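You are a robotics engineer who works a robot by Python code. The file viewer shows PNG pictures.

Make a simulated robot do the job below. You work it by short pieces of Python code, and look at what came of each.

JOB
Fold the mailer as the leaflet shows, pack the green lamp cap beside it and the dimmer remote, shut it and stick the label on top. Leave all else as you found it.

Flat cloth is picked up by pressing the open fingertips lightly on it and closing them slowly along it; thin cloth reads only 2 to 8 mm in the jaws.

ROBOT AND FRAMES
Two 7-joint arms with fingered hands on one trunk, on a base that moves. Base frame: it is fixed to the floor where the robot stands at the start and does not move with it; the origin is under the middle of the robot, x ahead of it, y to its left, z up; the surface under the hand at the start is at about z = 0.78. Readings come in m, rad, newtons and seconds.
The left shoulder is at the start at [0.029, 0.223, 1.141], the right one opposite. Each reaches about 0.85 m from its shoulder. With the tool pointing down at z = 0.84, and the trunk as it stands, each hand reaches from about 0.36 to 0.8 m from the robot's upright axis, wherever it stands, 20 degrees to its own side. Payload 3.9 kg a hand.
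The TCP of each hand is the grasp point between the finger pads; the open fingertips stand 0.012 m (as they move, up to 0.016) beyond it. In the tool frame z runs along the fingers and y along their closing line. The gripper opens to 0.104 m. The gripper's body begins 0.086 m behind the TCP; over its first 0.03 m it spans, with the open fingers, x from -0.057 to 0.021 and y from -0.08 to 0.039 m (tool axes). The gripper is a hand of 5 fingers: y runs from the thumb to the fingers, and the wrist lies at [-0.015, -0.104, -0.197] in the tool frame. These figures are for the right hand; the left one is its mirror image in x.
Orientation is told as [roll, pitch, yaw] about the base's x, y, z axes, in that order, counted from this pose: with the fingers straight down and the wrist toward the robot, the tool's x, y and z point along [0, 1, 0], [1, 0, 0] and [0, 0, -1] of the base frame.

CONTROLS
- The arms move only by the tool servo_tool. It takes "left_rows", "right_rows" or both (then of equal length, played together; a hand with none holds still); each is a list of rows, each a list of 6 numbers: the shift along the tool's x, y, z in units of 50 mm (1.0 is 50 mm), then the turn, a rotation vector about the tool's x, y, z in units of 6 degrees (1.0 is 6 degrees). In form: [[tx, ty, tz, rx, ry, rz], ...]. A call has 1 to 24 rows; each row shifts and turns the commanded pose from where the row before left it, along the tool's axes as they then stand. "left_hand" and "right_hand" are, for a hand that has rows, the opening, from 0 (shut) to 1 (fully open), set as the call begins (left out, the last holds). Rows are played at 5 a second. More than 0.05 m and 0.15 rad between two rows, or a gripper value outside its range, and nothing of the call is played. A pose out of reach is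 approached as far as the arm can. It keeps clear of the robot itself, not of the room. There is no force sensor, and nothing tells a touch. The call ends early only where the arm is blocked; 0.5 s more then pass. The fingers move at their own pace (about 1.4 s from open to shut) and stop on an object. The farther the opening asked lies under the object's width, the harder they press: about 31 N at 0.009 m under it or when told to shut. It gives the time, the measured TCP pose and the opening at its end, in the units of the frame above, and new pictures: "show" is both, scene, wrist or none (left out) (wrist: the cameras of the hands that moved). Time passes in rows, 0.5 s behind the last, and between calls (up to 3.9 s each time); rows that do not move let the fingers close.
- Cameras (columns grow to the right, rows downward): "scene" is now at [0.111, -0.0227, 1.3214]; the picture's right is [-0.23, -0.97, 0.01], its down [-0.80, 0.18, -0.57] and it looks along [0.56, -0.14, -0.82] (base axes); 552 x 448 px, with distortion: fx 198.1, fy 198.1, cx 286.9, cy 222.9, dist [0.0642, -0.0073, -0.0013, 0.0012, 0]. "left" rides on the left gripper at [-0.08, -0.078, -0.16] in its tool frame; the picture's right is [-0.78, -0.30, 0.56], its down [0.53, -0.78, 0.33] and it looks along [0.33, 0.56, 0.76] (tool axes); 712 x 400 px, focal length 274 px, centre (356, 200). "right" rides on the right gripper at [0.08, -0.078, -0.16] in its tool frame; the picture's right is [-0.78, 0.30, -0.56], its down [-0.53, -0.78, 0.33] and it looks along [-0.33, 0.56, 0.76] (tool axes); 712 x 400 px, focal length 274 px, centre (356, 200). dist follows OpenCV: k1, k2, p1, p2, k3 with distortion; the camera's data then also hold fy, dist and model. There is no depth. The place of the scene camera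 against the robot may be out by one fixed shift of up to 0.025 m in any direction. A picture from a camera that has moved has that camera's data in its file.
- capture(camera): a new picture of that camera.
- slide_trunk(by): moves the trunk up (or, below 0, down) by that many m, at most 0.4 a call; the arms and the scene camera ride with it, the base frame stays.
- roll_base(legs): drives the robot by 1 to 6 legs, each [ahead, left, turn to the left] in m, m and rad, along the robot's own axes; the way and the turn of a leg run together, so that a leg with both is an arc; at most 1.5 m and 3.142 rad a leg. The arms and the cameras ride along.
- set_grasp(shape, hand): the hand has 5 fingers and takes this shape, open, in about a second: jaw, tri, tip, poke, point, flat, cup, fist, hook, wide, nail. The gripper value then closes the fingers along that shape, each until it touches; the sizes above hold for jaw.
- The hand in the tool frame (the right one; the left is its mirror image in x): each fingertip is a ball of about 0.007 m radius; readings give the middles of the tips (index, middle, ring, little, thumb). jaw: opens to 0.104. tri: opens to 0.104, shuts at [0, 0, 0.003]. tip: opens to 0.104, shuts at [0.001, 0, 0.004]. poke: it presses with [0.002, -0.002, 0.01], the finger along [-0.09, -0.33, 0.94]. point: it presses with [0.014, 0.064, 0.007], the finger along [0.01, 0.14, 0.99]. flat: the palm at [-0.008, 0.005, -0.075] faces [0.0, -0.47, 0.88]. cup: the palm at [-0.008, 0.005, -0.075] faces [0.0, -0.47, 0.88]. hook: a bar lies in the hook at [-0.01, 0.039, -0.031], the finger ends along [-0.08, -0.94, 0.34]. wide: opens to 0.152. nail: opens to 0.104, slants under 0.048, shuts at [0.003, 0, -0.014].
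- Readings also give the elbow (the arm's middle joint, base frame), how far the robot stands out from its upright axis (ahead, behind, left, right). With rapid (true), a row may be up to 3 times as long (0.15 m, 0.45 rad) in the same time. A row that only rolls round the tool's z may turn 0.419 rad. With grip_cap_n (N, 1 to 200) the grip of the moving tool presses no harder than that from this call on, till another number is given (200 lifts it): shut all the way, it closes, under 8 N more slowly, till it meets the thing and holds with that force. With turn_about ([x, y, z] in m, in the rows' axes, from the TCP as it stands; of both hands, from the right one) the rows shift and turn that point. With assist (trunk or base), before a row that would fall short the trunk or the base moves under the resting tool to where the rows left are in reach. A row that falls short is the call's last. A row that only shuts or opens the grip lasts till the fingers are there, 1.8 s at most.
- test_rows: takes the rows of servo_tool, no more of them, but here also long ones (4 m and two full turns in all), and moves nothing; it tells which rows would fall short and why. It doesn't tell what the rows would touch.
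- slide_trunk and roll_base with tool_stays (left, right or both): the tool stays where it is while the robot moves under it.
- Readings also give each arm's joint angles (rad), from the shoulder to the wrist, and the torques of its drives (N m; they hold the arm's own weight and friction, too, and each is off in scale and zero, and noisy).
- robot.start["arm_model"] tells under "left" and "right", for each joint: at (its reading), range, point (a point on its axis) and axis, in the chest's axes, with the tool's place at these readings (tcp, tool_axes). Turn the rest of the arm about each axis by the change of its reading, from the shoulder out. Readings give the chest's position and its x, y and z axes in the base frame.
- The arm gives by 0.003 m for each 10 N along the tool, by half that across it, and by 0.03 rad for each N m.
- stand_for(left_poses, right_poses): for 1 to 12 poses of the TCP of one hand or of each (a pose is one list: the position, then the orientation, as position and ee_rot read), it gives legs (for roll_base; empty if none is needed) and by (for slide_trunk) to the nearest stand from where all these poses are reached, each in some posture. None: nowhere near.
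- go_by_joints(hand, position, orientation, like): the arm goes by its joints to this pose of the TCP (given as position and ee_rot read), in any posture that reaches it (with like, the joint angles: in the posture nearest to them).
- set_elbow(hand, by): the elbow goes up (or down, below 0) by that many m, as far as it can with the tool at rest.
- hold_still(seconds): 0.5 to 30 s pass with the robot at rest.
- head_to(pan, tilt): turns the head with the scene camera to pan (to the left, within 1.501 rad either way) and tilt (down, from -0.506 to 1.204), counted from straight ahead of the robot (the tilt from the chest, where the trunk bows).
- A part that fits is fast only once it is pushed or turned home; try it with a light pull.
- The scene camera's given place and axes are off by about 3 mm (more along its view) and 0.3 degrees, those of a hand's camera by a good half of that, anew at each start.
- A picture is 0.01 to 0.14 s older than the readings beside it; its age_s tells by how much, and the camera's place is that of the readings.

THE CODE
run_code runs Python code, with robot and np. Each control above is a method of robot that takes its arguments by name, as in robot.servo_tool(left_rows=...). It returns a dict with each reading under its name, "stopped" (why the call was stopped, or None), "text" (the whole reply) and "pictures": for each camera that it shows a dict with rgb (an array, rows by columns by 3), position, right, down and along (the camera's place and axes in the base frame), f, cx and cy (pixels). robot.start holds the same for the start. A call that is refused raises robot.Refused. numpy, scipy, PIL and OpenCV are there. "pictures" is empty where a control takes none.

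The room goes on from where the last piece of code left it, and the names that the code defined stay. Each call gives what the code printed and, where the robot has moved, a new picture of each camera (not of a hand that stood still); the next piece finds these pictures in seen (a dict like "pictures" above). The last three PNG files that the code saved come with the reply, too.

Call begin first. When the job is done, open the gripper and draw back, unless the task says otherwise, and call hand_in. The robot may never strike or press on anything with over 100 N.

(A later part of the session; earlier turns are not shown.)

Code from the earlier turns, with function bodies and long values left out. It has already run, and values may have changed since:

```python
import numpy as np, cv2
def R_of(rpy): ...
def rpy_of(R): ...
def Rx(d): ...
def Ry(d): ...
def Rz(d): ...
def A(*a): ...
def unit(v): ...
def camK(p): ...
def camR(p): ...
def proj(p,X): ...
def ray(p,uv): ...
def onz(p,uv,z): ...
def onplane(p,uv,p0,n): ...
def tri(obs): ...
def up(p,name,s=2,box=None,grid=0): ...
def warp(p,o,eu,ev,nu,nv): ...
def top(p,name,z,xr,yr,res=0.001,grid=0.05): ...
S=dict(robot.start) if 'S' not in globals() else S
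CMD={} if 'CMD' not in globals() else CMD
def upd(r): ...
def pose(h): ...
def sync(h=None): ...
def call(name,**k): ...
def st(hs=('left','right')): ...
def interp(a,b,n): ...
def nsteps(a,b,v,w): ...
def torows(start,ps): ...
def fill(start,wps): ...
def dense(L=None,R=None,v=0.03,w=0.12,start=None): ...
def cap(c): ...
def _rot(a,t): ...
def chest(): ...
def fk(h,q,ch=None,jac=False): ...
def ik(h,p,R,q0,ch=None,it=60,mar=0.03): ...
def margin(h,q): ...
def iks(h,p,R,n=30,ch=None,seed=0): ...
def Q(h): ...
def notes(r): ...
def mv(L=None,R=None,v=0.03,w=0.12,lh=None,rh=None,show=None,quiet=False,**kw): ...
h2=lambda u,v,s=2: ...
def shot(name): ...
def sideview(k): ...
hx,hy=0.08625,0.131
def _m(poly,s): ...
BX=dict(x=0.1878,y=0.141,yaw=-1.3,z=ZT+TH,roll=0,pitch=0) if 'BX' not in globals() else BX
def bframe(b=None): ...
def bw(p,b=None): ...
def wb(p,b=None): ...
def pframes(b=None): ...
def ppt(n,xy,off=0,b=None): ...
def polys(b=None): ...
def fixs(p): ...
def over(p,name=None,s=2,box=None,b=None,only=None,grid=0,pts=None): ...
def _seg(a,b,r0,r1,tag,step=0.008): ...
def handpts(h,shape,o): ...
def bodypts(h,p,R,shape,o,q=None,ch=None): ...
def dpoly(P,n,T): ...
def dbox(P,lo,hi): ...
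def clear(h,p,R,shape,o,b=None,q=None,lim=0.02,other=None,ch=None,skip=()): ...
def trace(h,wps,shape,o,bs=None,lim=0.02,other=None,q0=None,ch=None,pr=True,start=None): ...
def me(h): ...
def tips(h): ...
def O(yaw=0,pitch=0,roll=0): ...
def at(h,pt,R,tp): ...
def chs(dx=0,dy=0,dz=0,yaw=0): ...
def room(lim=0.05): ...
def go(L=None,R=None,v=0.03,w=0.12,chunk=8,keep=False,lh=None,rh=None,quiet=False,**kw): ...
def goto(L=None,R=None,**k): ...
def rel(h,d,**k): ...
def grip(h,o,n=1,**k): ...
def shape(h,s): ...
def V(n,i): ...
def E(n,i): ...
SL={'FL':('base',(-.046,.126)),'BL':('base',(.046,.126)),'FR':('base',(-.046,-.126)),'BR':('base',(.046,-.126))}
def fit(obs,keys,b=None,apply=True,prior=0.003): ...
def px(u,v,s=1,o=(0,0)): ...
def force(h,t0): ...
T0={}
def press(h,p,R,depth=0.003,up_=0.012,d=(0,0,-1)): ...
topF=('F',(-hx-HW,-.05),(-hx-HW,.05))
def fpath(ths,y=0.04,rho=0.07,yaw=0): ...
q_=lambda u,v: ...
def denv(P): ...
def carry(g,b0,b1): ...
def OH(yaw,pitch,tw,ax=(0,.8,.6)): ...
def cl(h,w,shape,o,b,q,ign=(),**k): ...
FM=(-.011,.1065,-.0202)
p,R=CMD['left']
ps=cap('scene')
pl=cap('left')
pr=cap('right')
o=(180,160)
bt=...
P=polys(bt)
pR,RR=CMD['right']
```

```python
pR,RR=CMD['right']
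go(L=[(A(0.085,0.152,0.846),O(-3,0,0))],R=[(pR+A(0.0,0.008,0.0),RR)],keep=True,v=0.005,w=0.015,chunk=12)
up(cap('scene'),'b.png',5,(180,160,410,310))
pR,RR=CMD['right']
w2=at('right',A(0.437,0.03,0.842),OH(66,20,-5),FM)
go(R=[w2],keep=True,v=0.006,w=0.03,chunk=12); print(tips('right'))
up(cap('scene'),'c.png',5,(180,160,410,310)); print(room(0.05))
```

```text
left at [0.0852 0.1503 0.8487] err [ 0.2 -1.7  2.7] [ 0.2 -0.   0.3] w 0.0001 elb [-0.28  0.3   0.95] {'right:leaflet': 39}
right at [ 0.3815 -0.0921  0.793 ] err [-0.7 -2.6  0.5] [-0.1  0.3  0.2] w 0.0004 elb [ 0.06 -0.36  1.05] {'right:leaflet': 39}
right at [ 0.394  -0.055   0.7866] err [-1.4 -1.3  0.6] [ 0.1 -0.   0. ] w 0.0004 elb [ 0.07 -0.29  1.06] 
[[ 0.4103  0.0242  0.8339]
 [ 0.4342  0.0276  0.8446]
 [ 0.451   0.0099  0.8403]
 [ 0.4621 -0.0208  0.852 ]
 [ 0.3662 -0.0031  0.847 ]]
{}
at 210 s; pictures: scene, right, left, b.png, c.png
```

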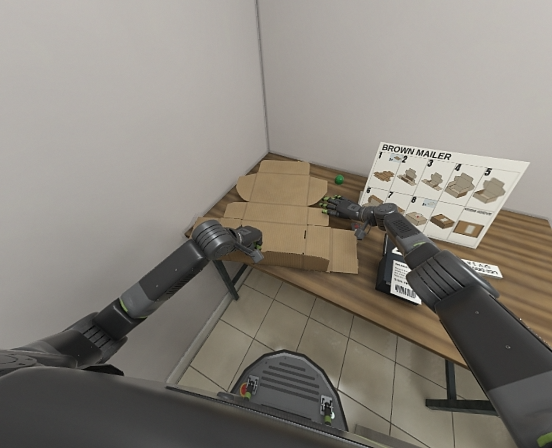

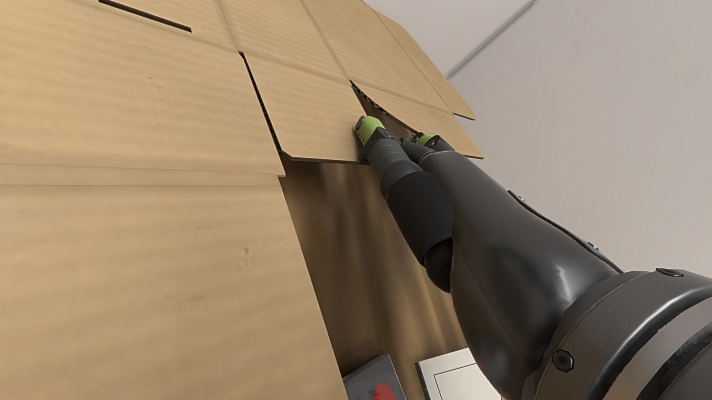

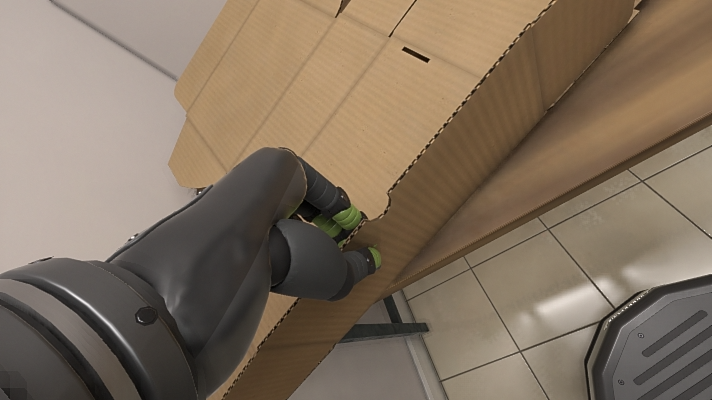

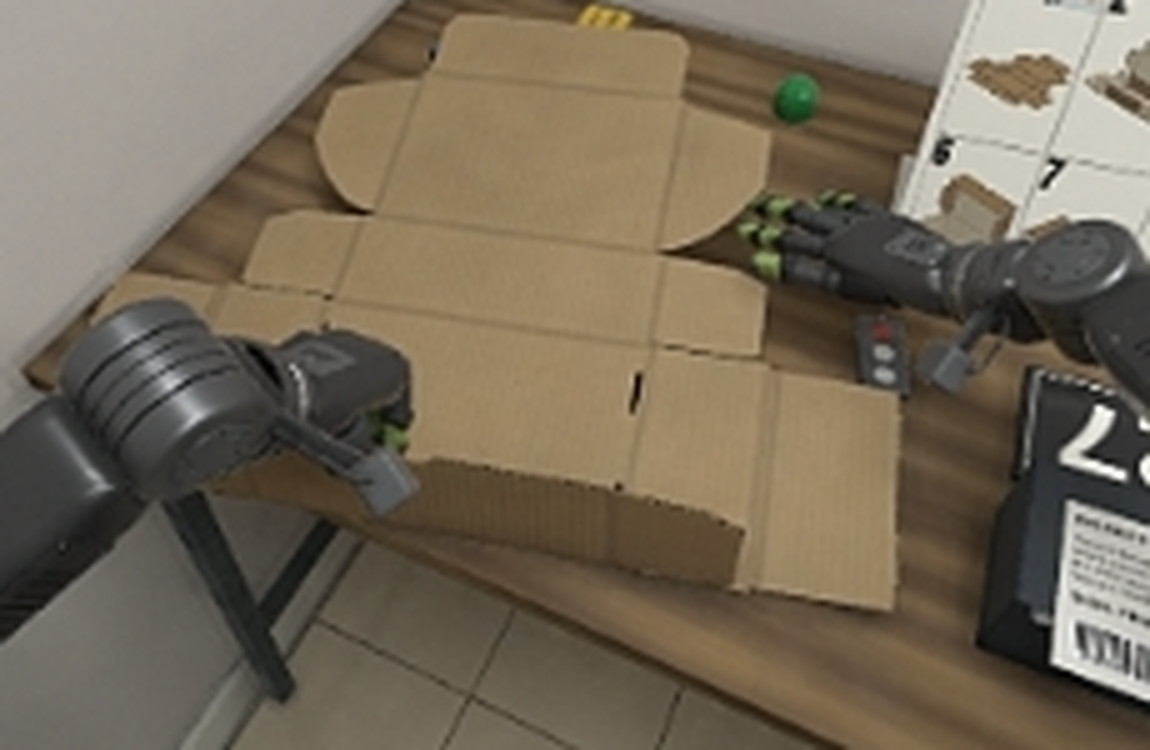

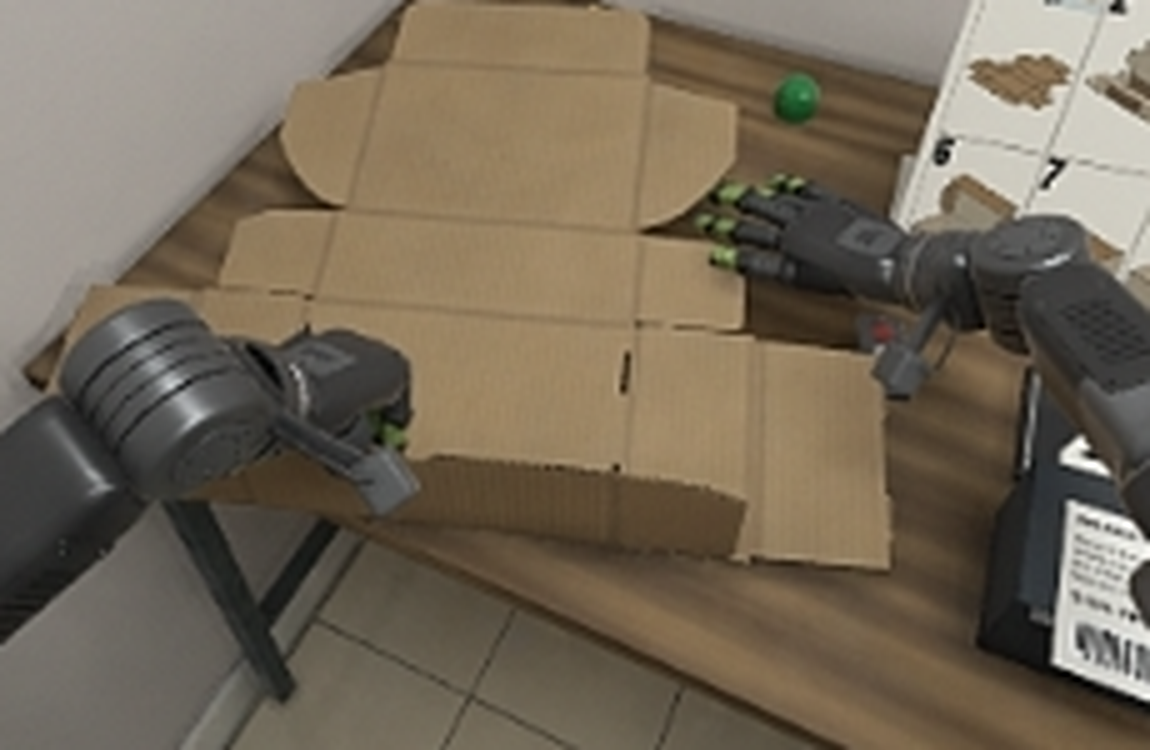

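```python
ps=cap('scene'); pl=cap('left'); pr=cap('right'); o=(180,160)
bt=fit([(ps,V('iR',1),px(890,568,5,o)),(ps,V('dR',0),px(638,230,5,o)),(ps,V('dR',4),px(736,102,5,o)),(ps,V('dL',4),px(297,85,5,o)),(ps,V('lid',1),px(648,76,5,o)),(ps,SL['BR'],px(625,372,5,o)),(ps,V('eBR',1),px(744,328,5,o)),(ps,V('eFR',1),px(737,560,5,o)),(ps,V('eFR',2),px(747,500,5,o)),(ps,V('iL',2),px(91,286,5,o)),
 (pl,SL['BR'],(416,54)),(pl,topF,(440,130)),(pl,V('dL',4),(168,165)),(pr,V('dR',4),(484,158)),(pr,V('dR',0),(351,80)),(pr,V('eBR',0),(240,52)),(pr,SL['BR'],(147,14))],
 ['x','y','z','yaw','roll','pitch','F','B','lid','oR','dR'],dict(bt,z=0.8,pitch=-8,roll=0),apply=False)
print(clear('right',*pose('right'),'flat',0,bt,Q('right')),S['right_fingertips'])
P=polys(bt); print(P['dR']); print(P['eBR']); print(P['iL']); print(P['base'])
up(pr,'b.png',6,(330,70,500,200))
```

```text
fit {'x': 0.1726, 'y': 0.1399, 'z': 0.8038, 'yaw': 16.0, 'roll': -1.5, 'pitch': -9.0, 'F': 99.2, 'B': 3.5, 'lid': -2.0, 'oR': -3.7, 'dR': 6.9} res px [0.9 0.4 1.3 0.5 0.9 0.9 0.8 1.5 1.1 0.4 0.9 0.  0.4 0.3 2.6 0.5 0.7]
{'eBR:fing': 11, 'eBR:thumb': 1, 'dR:fing': 2} [[0.0113, 0.0912, -0.0182], [-0.0103, 0.1058, -0.0224], [-0.0321, 0.0944, -0.0201], [-0.0551, 0.0751, -0.0376], [0.0404, 0.057, -0.0473]]
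[[0.3724 0.071  0.8399]
 [0.3811 0.0529 0.8435]
 [0.4103 0.0304 0.852 ]
 [0.4612 0.0142 0.8647]
 [0.5179 0.0305 0.8757]
 [0.5245 0.1147 0.8693]]
[[ 0.2926  0.0391  0.8213]
 [ 0.3146 -0.0388  0.8234]
 [ 0.3765 -0.0209  0.8377]
 [ 0.3822  0.0057  0.8399]
 [ 0.3705  0.0616  0.8393]]
[[0.0319 0.3356 0.7849]
 [0.0102 0.4199 0.783 ]
 [0.1626 0.4636 0.8081]
 [0.19   0.381  0.811 ]]
[[ 0.1263 -0.0096  0.7937]
 [ 0.2901  0.0374  0.8207]
 [ 0.2189  0.2894  0.8139]
 [ 0.0551  0.2424  0.7869]]
at 210 s; pictures: b.png
```

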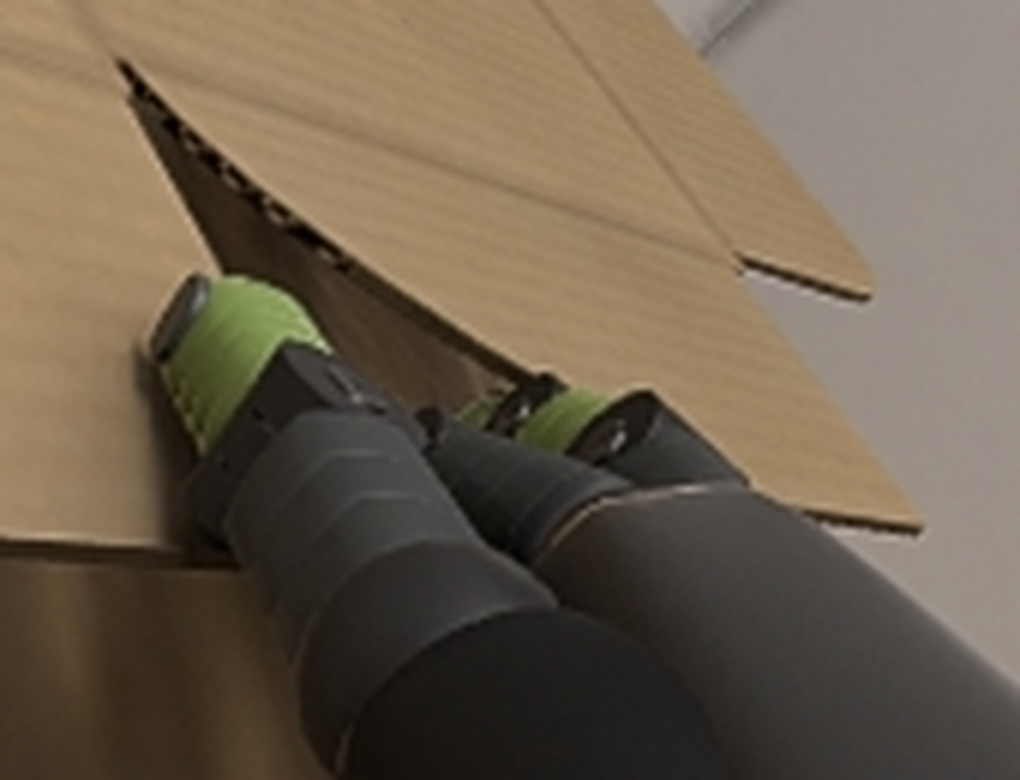

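```python
go(R=[(CMD['right'][0]+A(0.004,0,-0.012),CMD['right'][1])],keep=True,v=0.004,quiet=True)
grip('left',0.15,2); grip('left',0.45,3)
rel('left',(0.005,0,0.06),v=0.012,quiet=True)
up(cap('scene'),'b.png',5,(180,130,410,310))
bf=dict(bt,z=0.783,pitch=0,roll=0,B=15,lid=0,F=96,oR=0)
hold=(bw((0.005,-0.06,0.0115),bf),O(12,0))
trace('left',[(hold[0]+A(0,0,0.1),hold[1]),hold],'jaw',0.45,bf,lim=0.03,other=me('right'))
```

```text
right at [ 0.3944 -0.0544  0.7801] err [-5.  -0.7  6.1] [0.1 0.1 0. ] w 0.0004 elb [ 0.07 -0.26  1.08] 
0 [0.194 0.084 0.894] e 0.000 m 0.35 [ 0.6  0.2 -0.6  1.8  0.1 -1.6  0.7] {'F:thumb': 20}
1 [0.194 0.084 0.794] e 0.000 m 0.46 [ 0.4  0.2 -0.7  1.6  0.1 -1.3  0.7] {'base:fing': 0, 'base:thumb': 1, 'table:fing': 3, 'table:thumb': 4, 'F:wrist': 26}
at 217 s; pictures: scene, right, left, b.png
```

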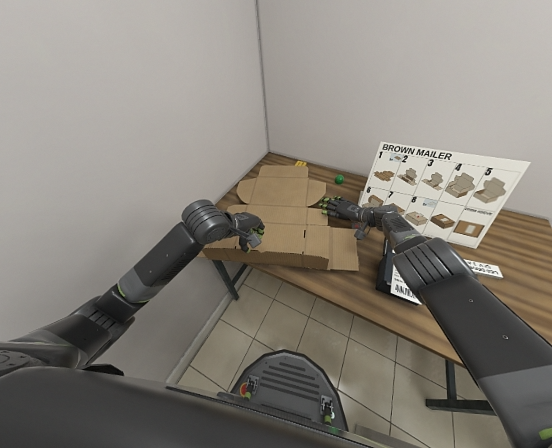

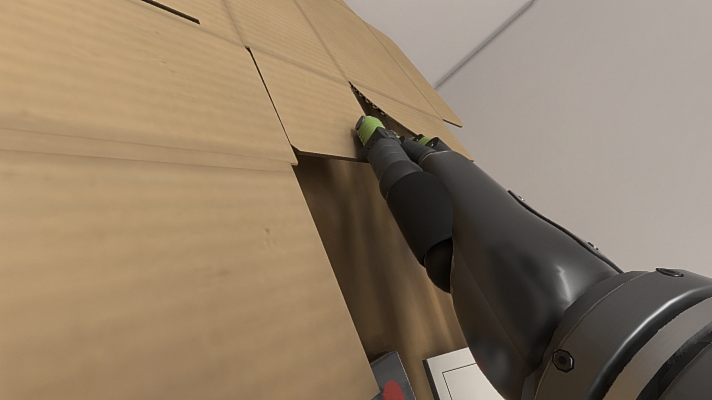

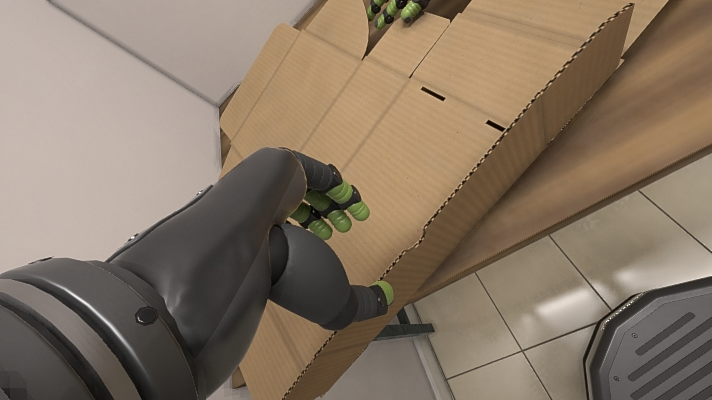

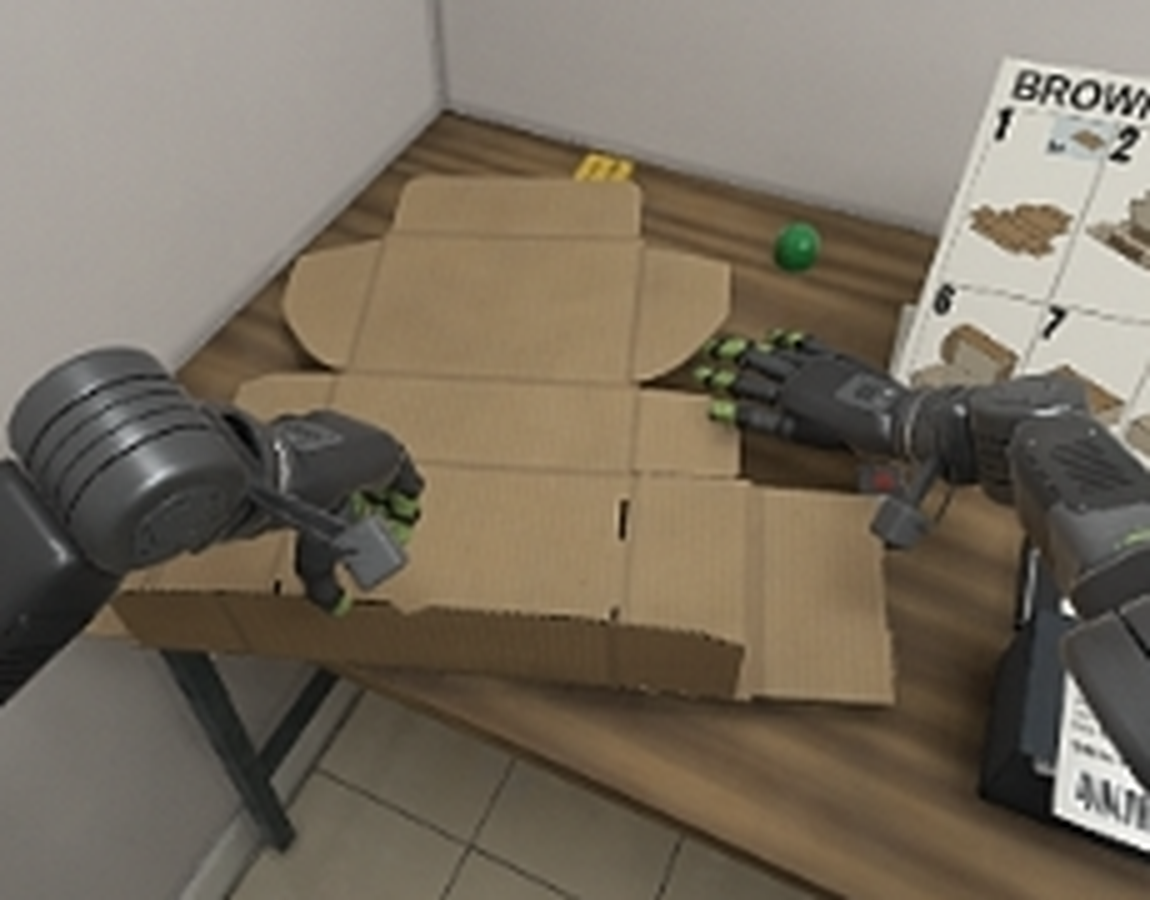

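```python
print(Q('right'))
goto(L=[(hold[0]+A(0,0,0.11),hold[1])],v=0.02)
goto(L=[(hold[0]+A(0,0,0.035),hold[1])],v=0.02); T0['left']=np.array(S['left_joint torques'])
go(L=[(hold[0]+A(0,0,-0.005),hold[1])],v=0.005); print(force('left',T0['left']),tips('left')[:,2])
up(cap('scene'),'b.png',5,(180,130,410,310)); up(cap('right'),'c.png',3,(200,0,560,250))
```

```text
[ 1.084  0.028 -0.773  0.07   1.957 -0.775 -1.752]
left at [0.1971 0.0851 0.906 ] err [3.2 1.5 1.5] [ 0.1 -0.   0. ] w 0.0445 elb [-0.14  0.21  0.96] {'right:leaflet': 49}
left at [0.1912 0.084  0.8295] err [-2.7  0.4  0. ] [-0.4  0.1 -0. ] w 0.0445 elb [-0.17  0.21  0.94] {'right:leaflet': 49}
left at [0.1959 0.084  0.7947] err [2.  0.4 5.2] [ 0.2 -0.2 -0.1] w 0.0473 elb [-0.18  0.21  0.93] 
[-1.0491  1.7184 11.1323] [0.7906 0.7907 0.795  0.8064 0.792 ]
at 226 s; pictures: scene, left, b.png, c.png
```

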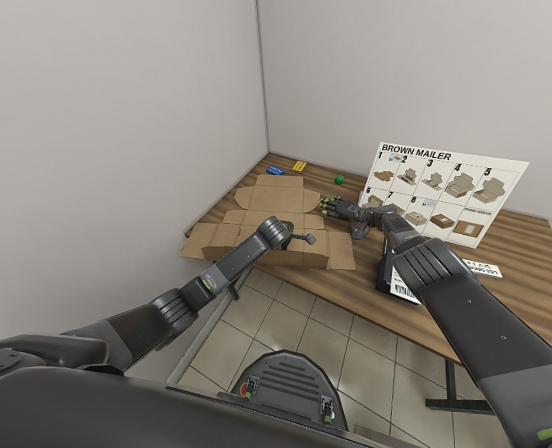

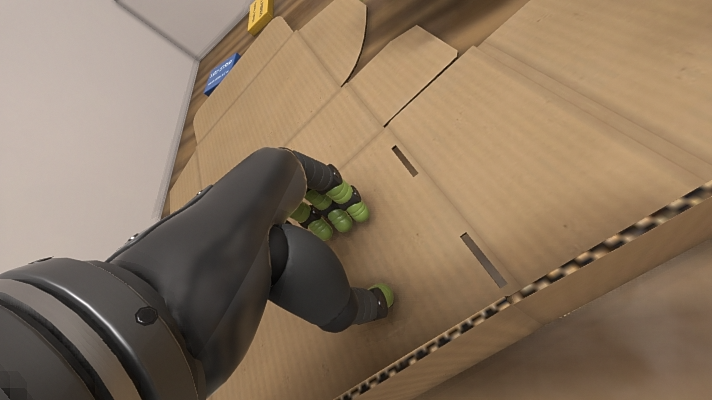

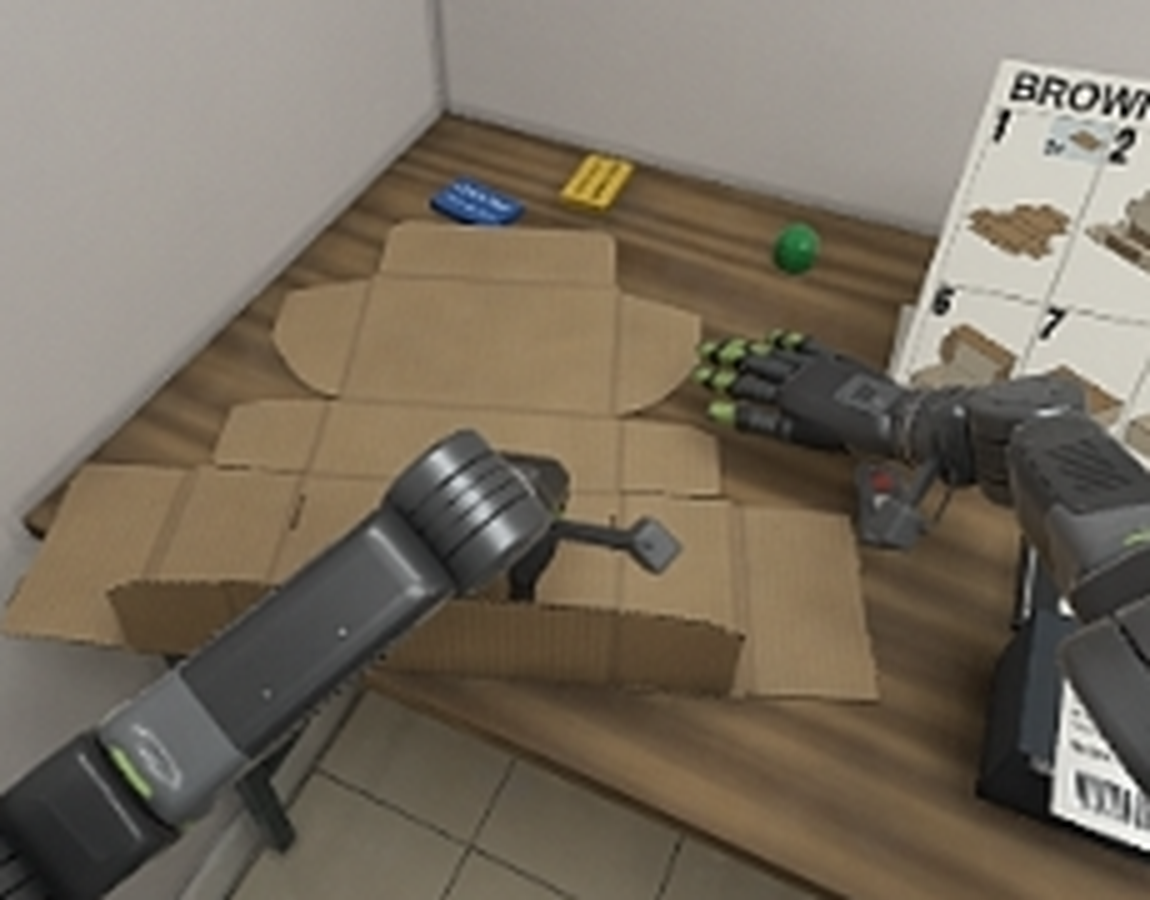

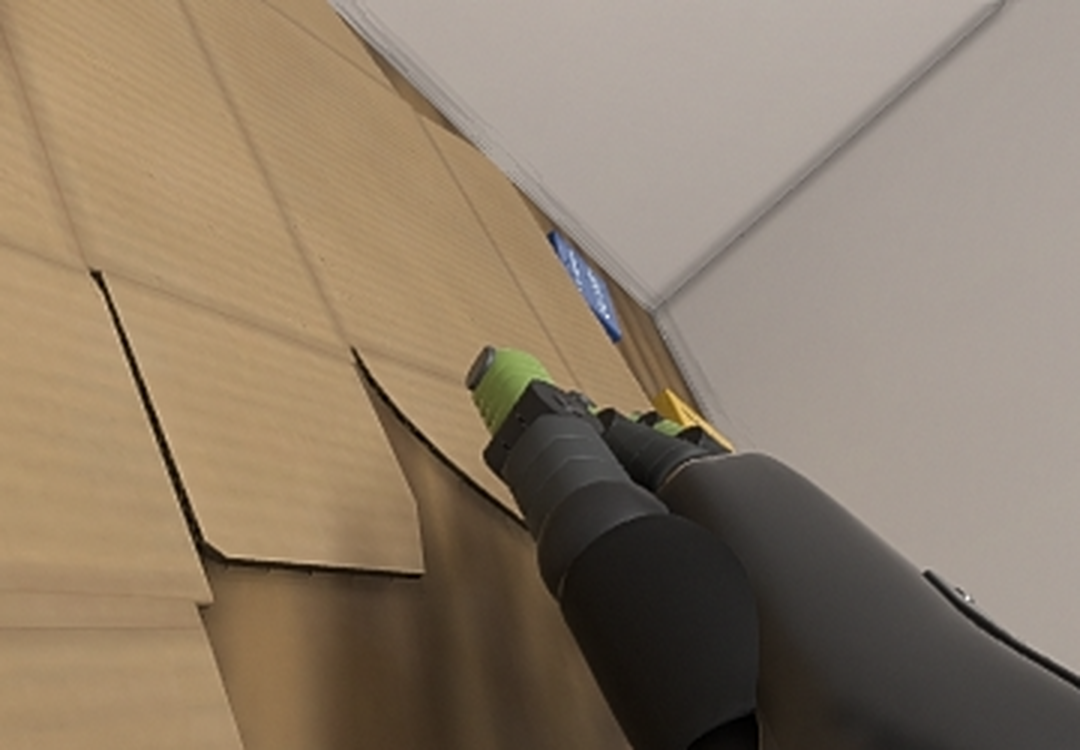

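```python
go(R=[at('right',A(0.40,-0.02,0.92),OH(60,10,0),FM),(A(0.27,-0.14,0.95),O(55,15))],v=0.02)
shape('right','jaw')
pl=cap('left')
BX.update(B=0,lid=0,oR=0,dR=0,roll=0,pitch=0,z=0.783)
fit([(pl,SL['BR'],(404,160)),(pl,SL['FR'],(483,259)),(pl,V('eBR',2),(418,25)),(pl,V('lid',1),(297,31)),(pl,V('dR',0),(340,87)),(pl,topF,(640,224)),(pl,topF,(420,353))],['x','y','yaw','F'],dict(BX,x=0.172,y=0.14,yaw=17))
b0=dict(BX); b1=dict(BX,x=0.155,y=0.125,yaw=2)
g=CMD['left']; ga=carry(g,b0,dict(BX,x=BX['x']-0.015)); g1=carry(g,b0,b1)
go(L=[ga,g1],keep=True,v=0.005,w=0.03,chunk=24)
over(cap('left'),'a.png',1.5,b=b1); over(cap('scene'),'b.png',4,(160,140,410,310),b=b1)
```

```text
right at [ 0.2724 -0.1392  0.9485] err [ 2.4  0.8 -1.5] [-0.   0.3  0.1] w 0.0004 elb [ 0.02 -0.52  1.1 ] 
fit {'x': 0.1766, 'y': 0.1463, 'yaw': 18.9, 'F': 94.4} res px [0.1 0.4 1.6 2.4 0.6 0.7 0.7]
left at [0.1578 0.0601 0.7941] err [4.4 0.1 4.6] [ 0.1 -0.6  0.4] w 0.0433 elb [-0.2   0.24  0.94]
at 236 s; pictures: scene, right, left, a.png, b.png
```

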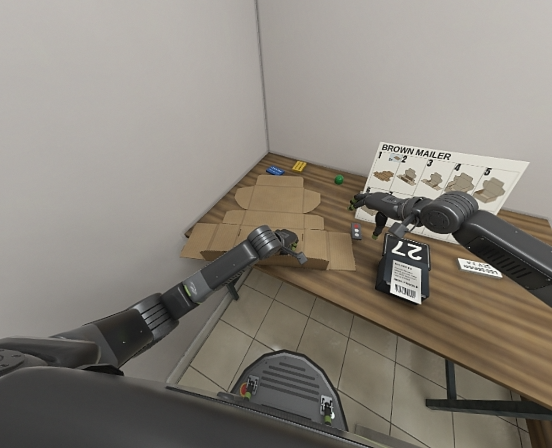

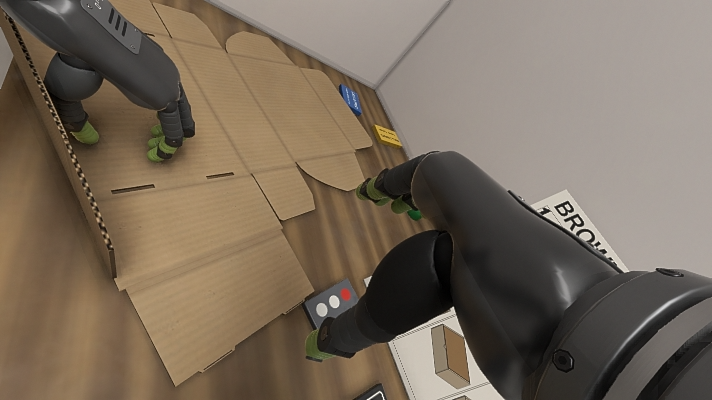

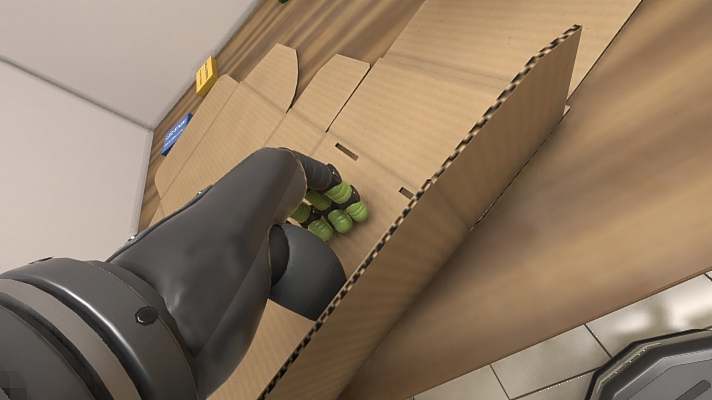

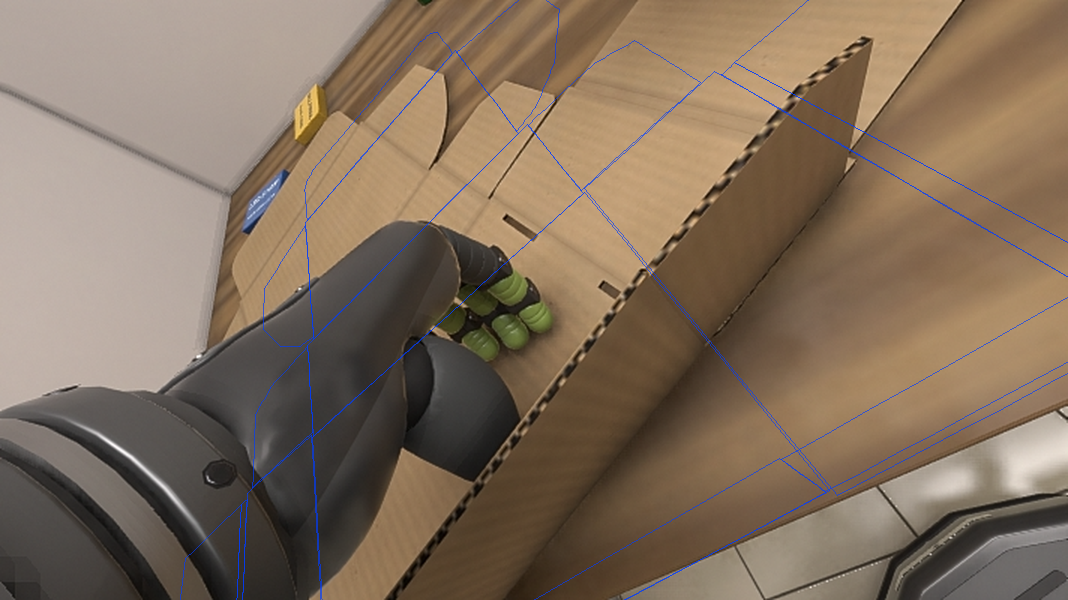

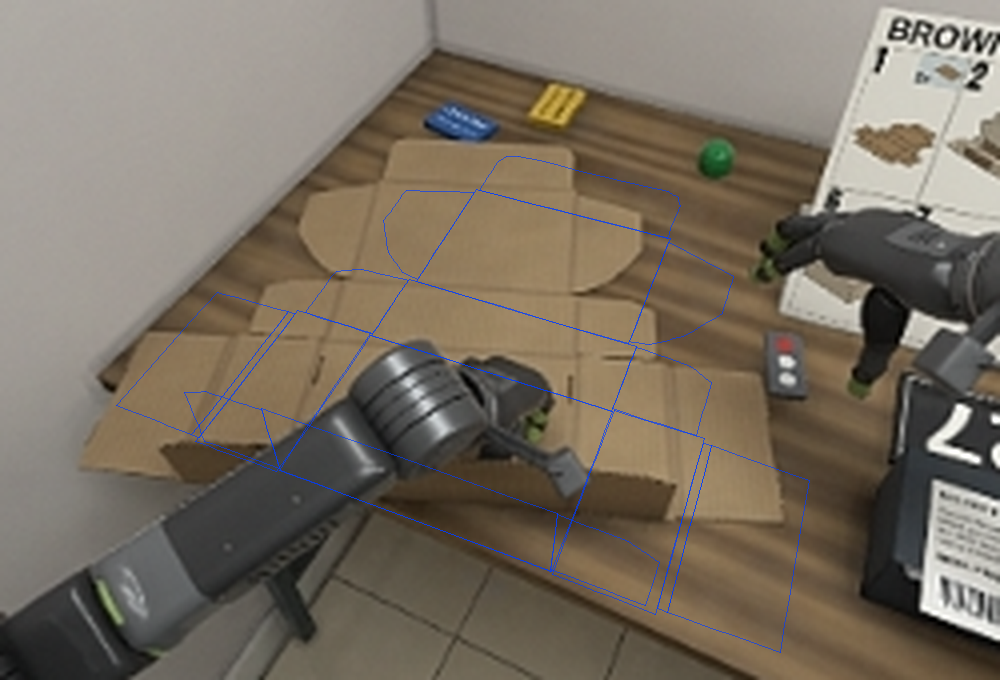

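```python
rel('left',(0.015,0.01,0.02),keep=True,v=0.01,quiet=True)
rel('left',(0.0,0.0,0.1),v=0.02,quiet=True)
pr=cap('right'); over(pr,'a.png',1.5)
g=(ppt('F',(-hx-0.062,-0.06),-0.001),O(BX['yaw'],0))
b1=dict(BX,x=0.16,y=0.125,yaw=0); g1=carry(g,BX,b1)
trace('left',[(g[0]+A(0,0,0.06),g[1]),g,(g1[0]+A(0,0,0.01),g1[1]),(g1[0]+A(0,0,0.09),Rx(-10)@g1[1])],'jaw',0.4,lim=0.02,other=me('right'))
```

```text
0 [0.118 0.063 0.905] e 0.000 m 0.19 [ 0.5  0.3 -0.7  2.1  0.  -1.8  0.9] {}
1 [0.118 0.063 0.845] e 0.000 m 0.25 [ 0.4  0.3 -0.8  2.  -0.  -1.6  0.9] {'F:fing': 18, 'F:thumb': 20}
2 [0.078 0.065 0.855] e 0.000 m 0.35 [ 0.3  0.5 -0.7  2.2  0.2 -1.5  0.7] {'F:fing': -9}
3 [0.078 0.065 0.935] e 0.000 m 0.23 [ 0.4  0.5 -0.6  2.3  0.5 -1.6  0.7] {'F:fing': -3}
at 240 s; pictures: scene, left, a.png
```

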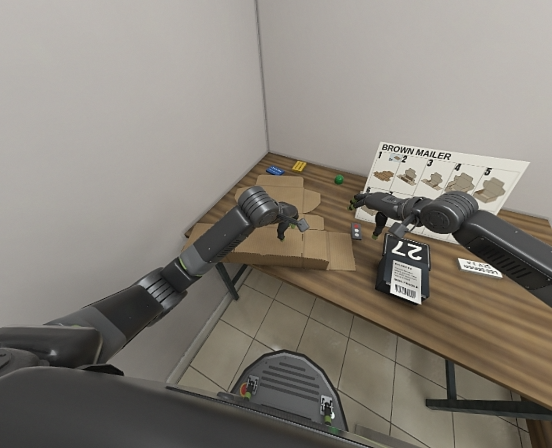

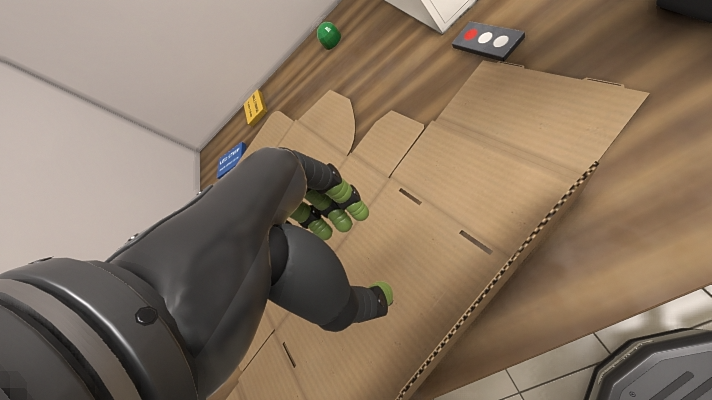

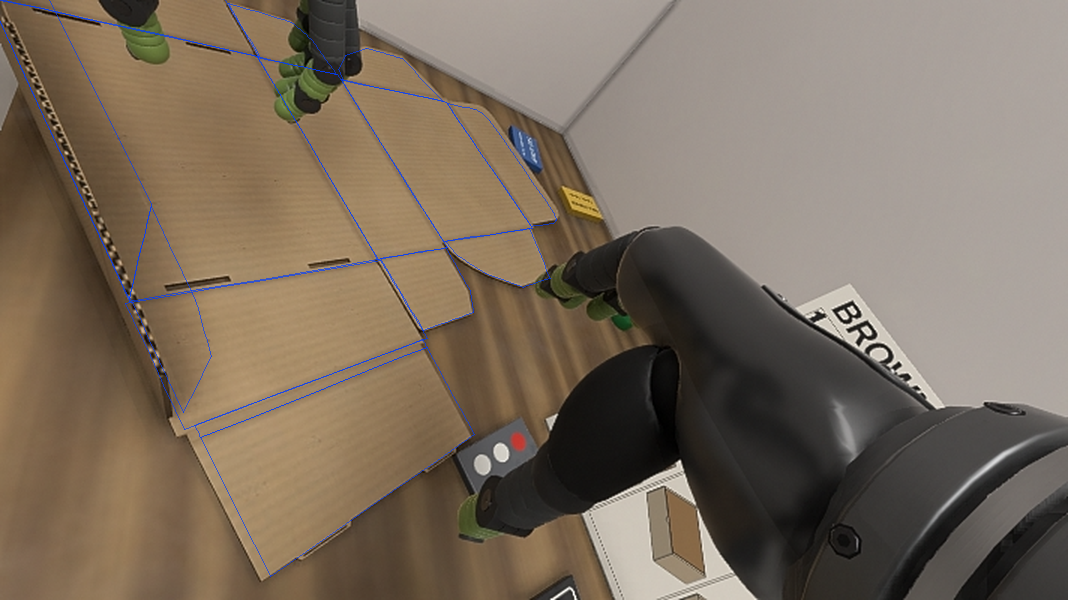

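```python
pl=seen['left']; k=1.5
fit([(pl,SL['BR'],(410,196)),(pl,SL['FR'],(475,243)),(pl,SL['BL'],(289,355)),(pl,V('iR',1),(649,92)),(pl,V('iR',2),(482,61)),(pl,topF,(500,274)),(pl,topF,(430,358)),(pr,SL['FR'],px(197,284,k)),(pr,SL['BR'],px(329,264,k)),(pr,topF,px(100,225,k)),(pr,V('iR',1),px(262,580,k))],['x','y','yaw','F'])
print(onz(pl,[(470,35),(501,41)],0.79))
```

```text
fit {'x': 0.1721, 'y': 0.1451, 'yaw': 19.1, 'F': 83.7} res px [1.  0.8 0.8 0.4 1.  0.3 0.6 0.9 1.3 0.2 0.5]
[[ 0.3928 -0.1388  0.79  ]
 [ 0.3493 -0.151   0.79  ]]
at 240 s; pictures: none, as the robot has not moved
```

```python
g=(ppt('F',(-hx-0.060,-0.06),-0.001),O(BX['yaw']-3,3))
grip('left',0.4,1)
goto(L=[(g[0]+A(0,0,0.06),g[1]),g],v=0.02)
r=grip('left',0,3,grip_cap_n=28); print(S['left_fingertips'])
b1=dict(BX,x=0.16,y=0.125,yaw=-1); g1=carry(g,BX,b1); gm=carry(g,BX,dict(BX,x=BX['x']-0.012))
go(L=[(gm[0]+A(0,0,0.008),gm[1]),(g1[0]+A(0,0,0.012),g1[1])],v=0.006,w=0.03,chunk=24)
over(cap('right'),'a.png',1.5,b=b1)
```

```text
left at [0.1036 0.0566 0.8463] err [ 0.5 -1.1  3.8] [ 0.3  0.2 -0.3] w 0.0416 elb [-0.23  0.23  0.93] 
[[-0.0033, 0.0068, 0.0025], [0.0098, 0.0062, 0.0042], [0.0282, 0.0033, 0.0003], [0.0427, 0.0039, -0.0119], [-0.001, -0.0057, 0.0022]]
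left at [0.0631 0.0661 0.8531] err [-2.  -0.5 -1.4] [-0.2 -0.1  0.2] w 0.0001 elb [-0.26  0.29  0.95]
at 252 s; pictures: scene, left, a.png
```

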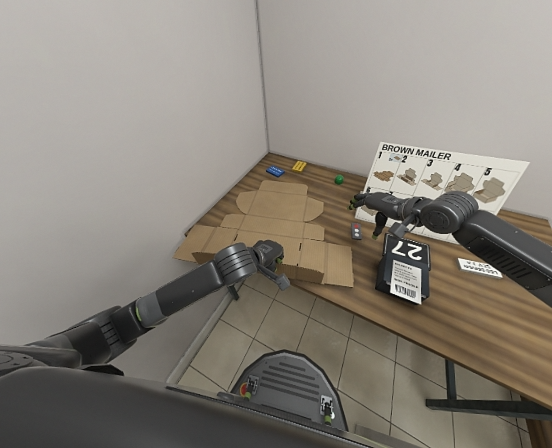

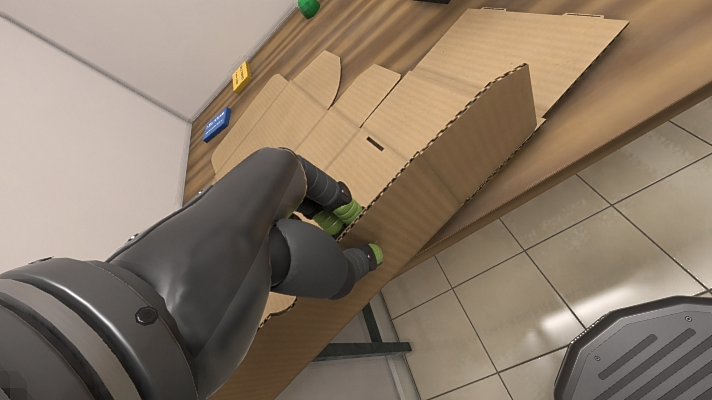

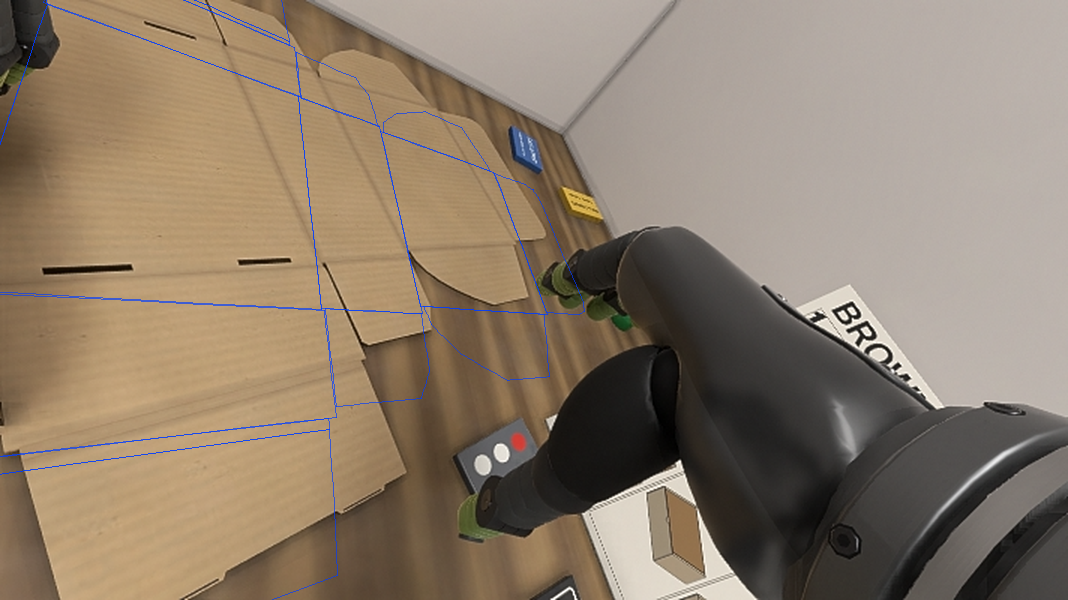

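```python
p,R=CMD['left']
go(L=[(p+A(0.012,-0.005,0.01),Rz(-11)@R)],keep=True,v=0.004,w=0.03,chunk=4)
up(cap('scene'),'b.png',4,(160,140,410,310))
p,R=CMD['left']
go(L=[(p+A(0.005,0,0.07),Rx(-10)@Ry(4)@Rz(4)@R)],keep=True,v=0.008,w=0.03,chunk=4)
ps=cap('scene'); pr=cap('right'); up(ps,'c.png',5,(160,160,400,310)); up(pr,'a.png',2)
```

```text
left at [0.076  0.0625 0.8617] err [-1.1  0.9 -2.8] [ 0.1 -0.1  0.3] w 0.0 elb [-0.24  0.31  0.96] 
left at [0.0813 0.0633 0.9322] err [-0.8  1.7 -2.3] [-0.  -0.3  0.4] w 0.0 elb [-0.22  0.31  0.98]
at 260 s; pictures: scene, left, b.png, c.png, a.png
```

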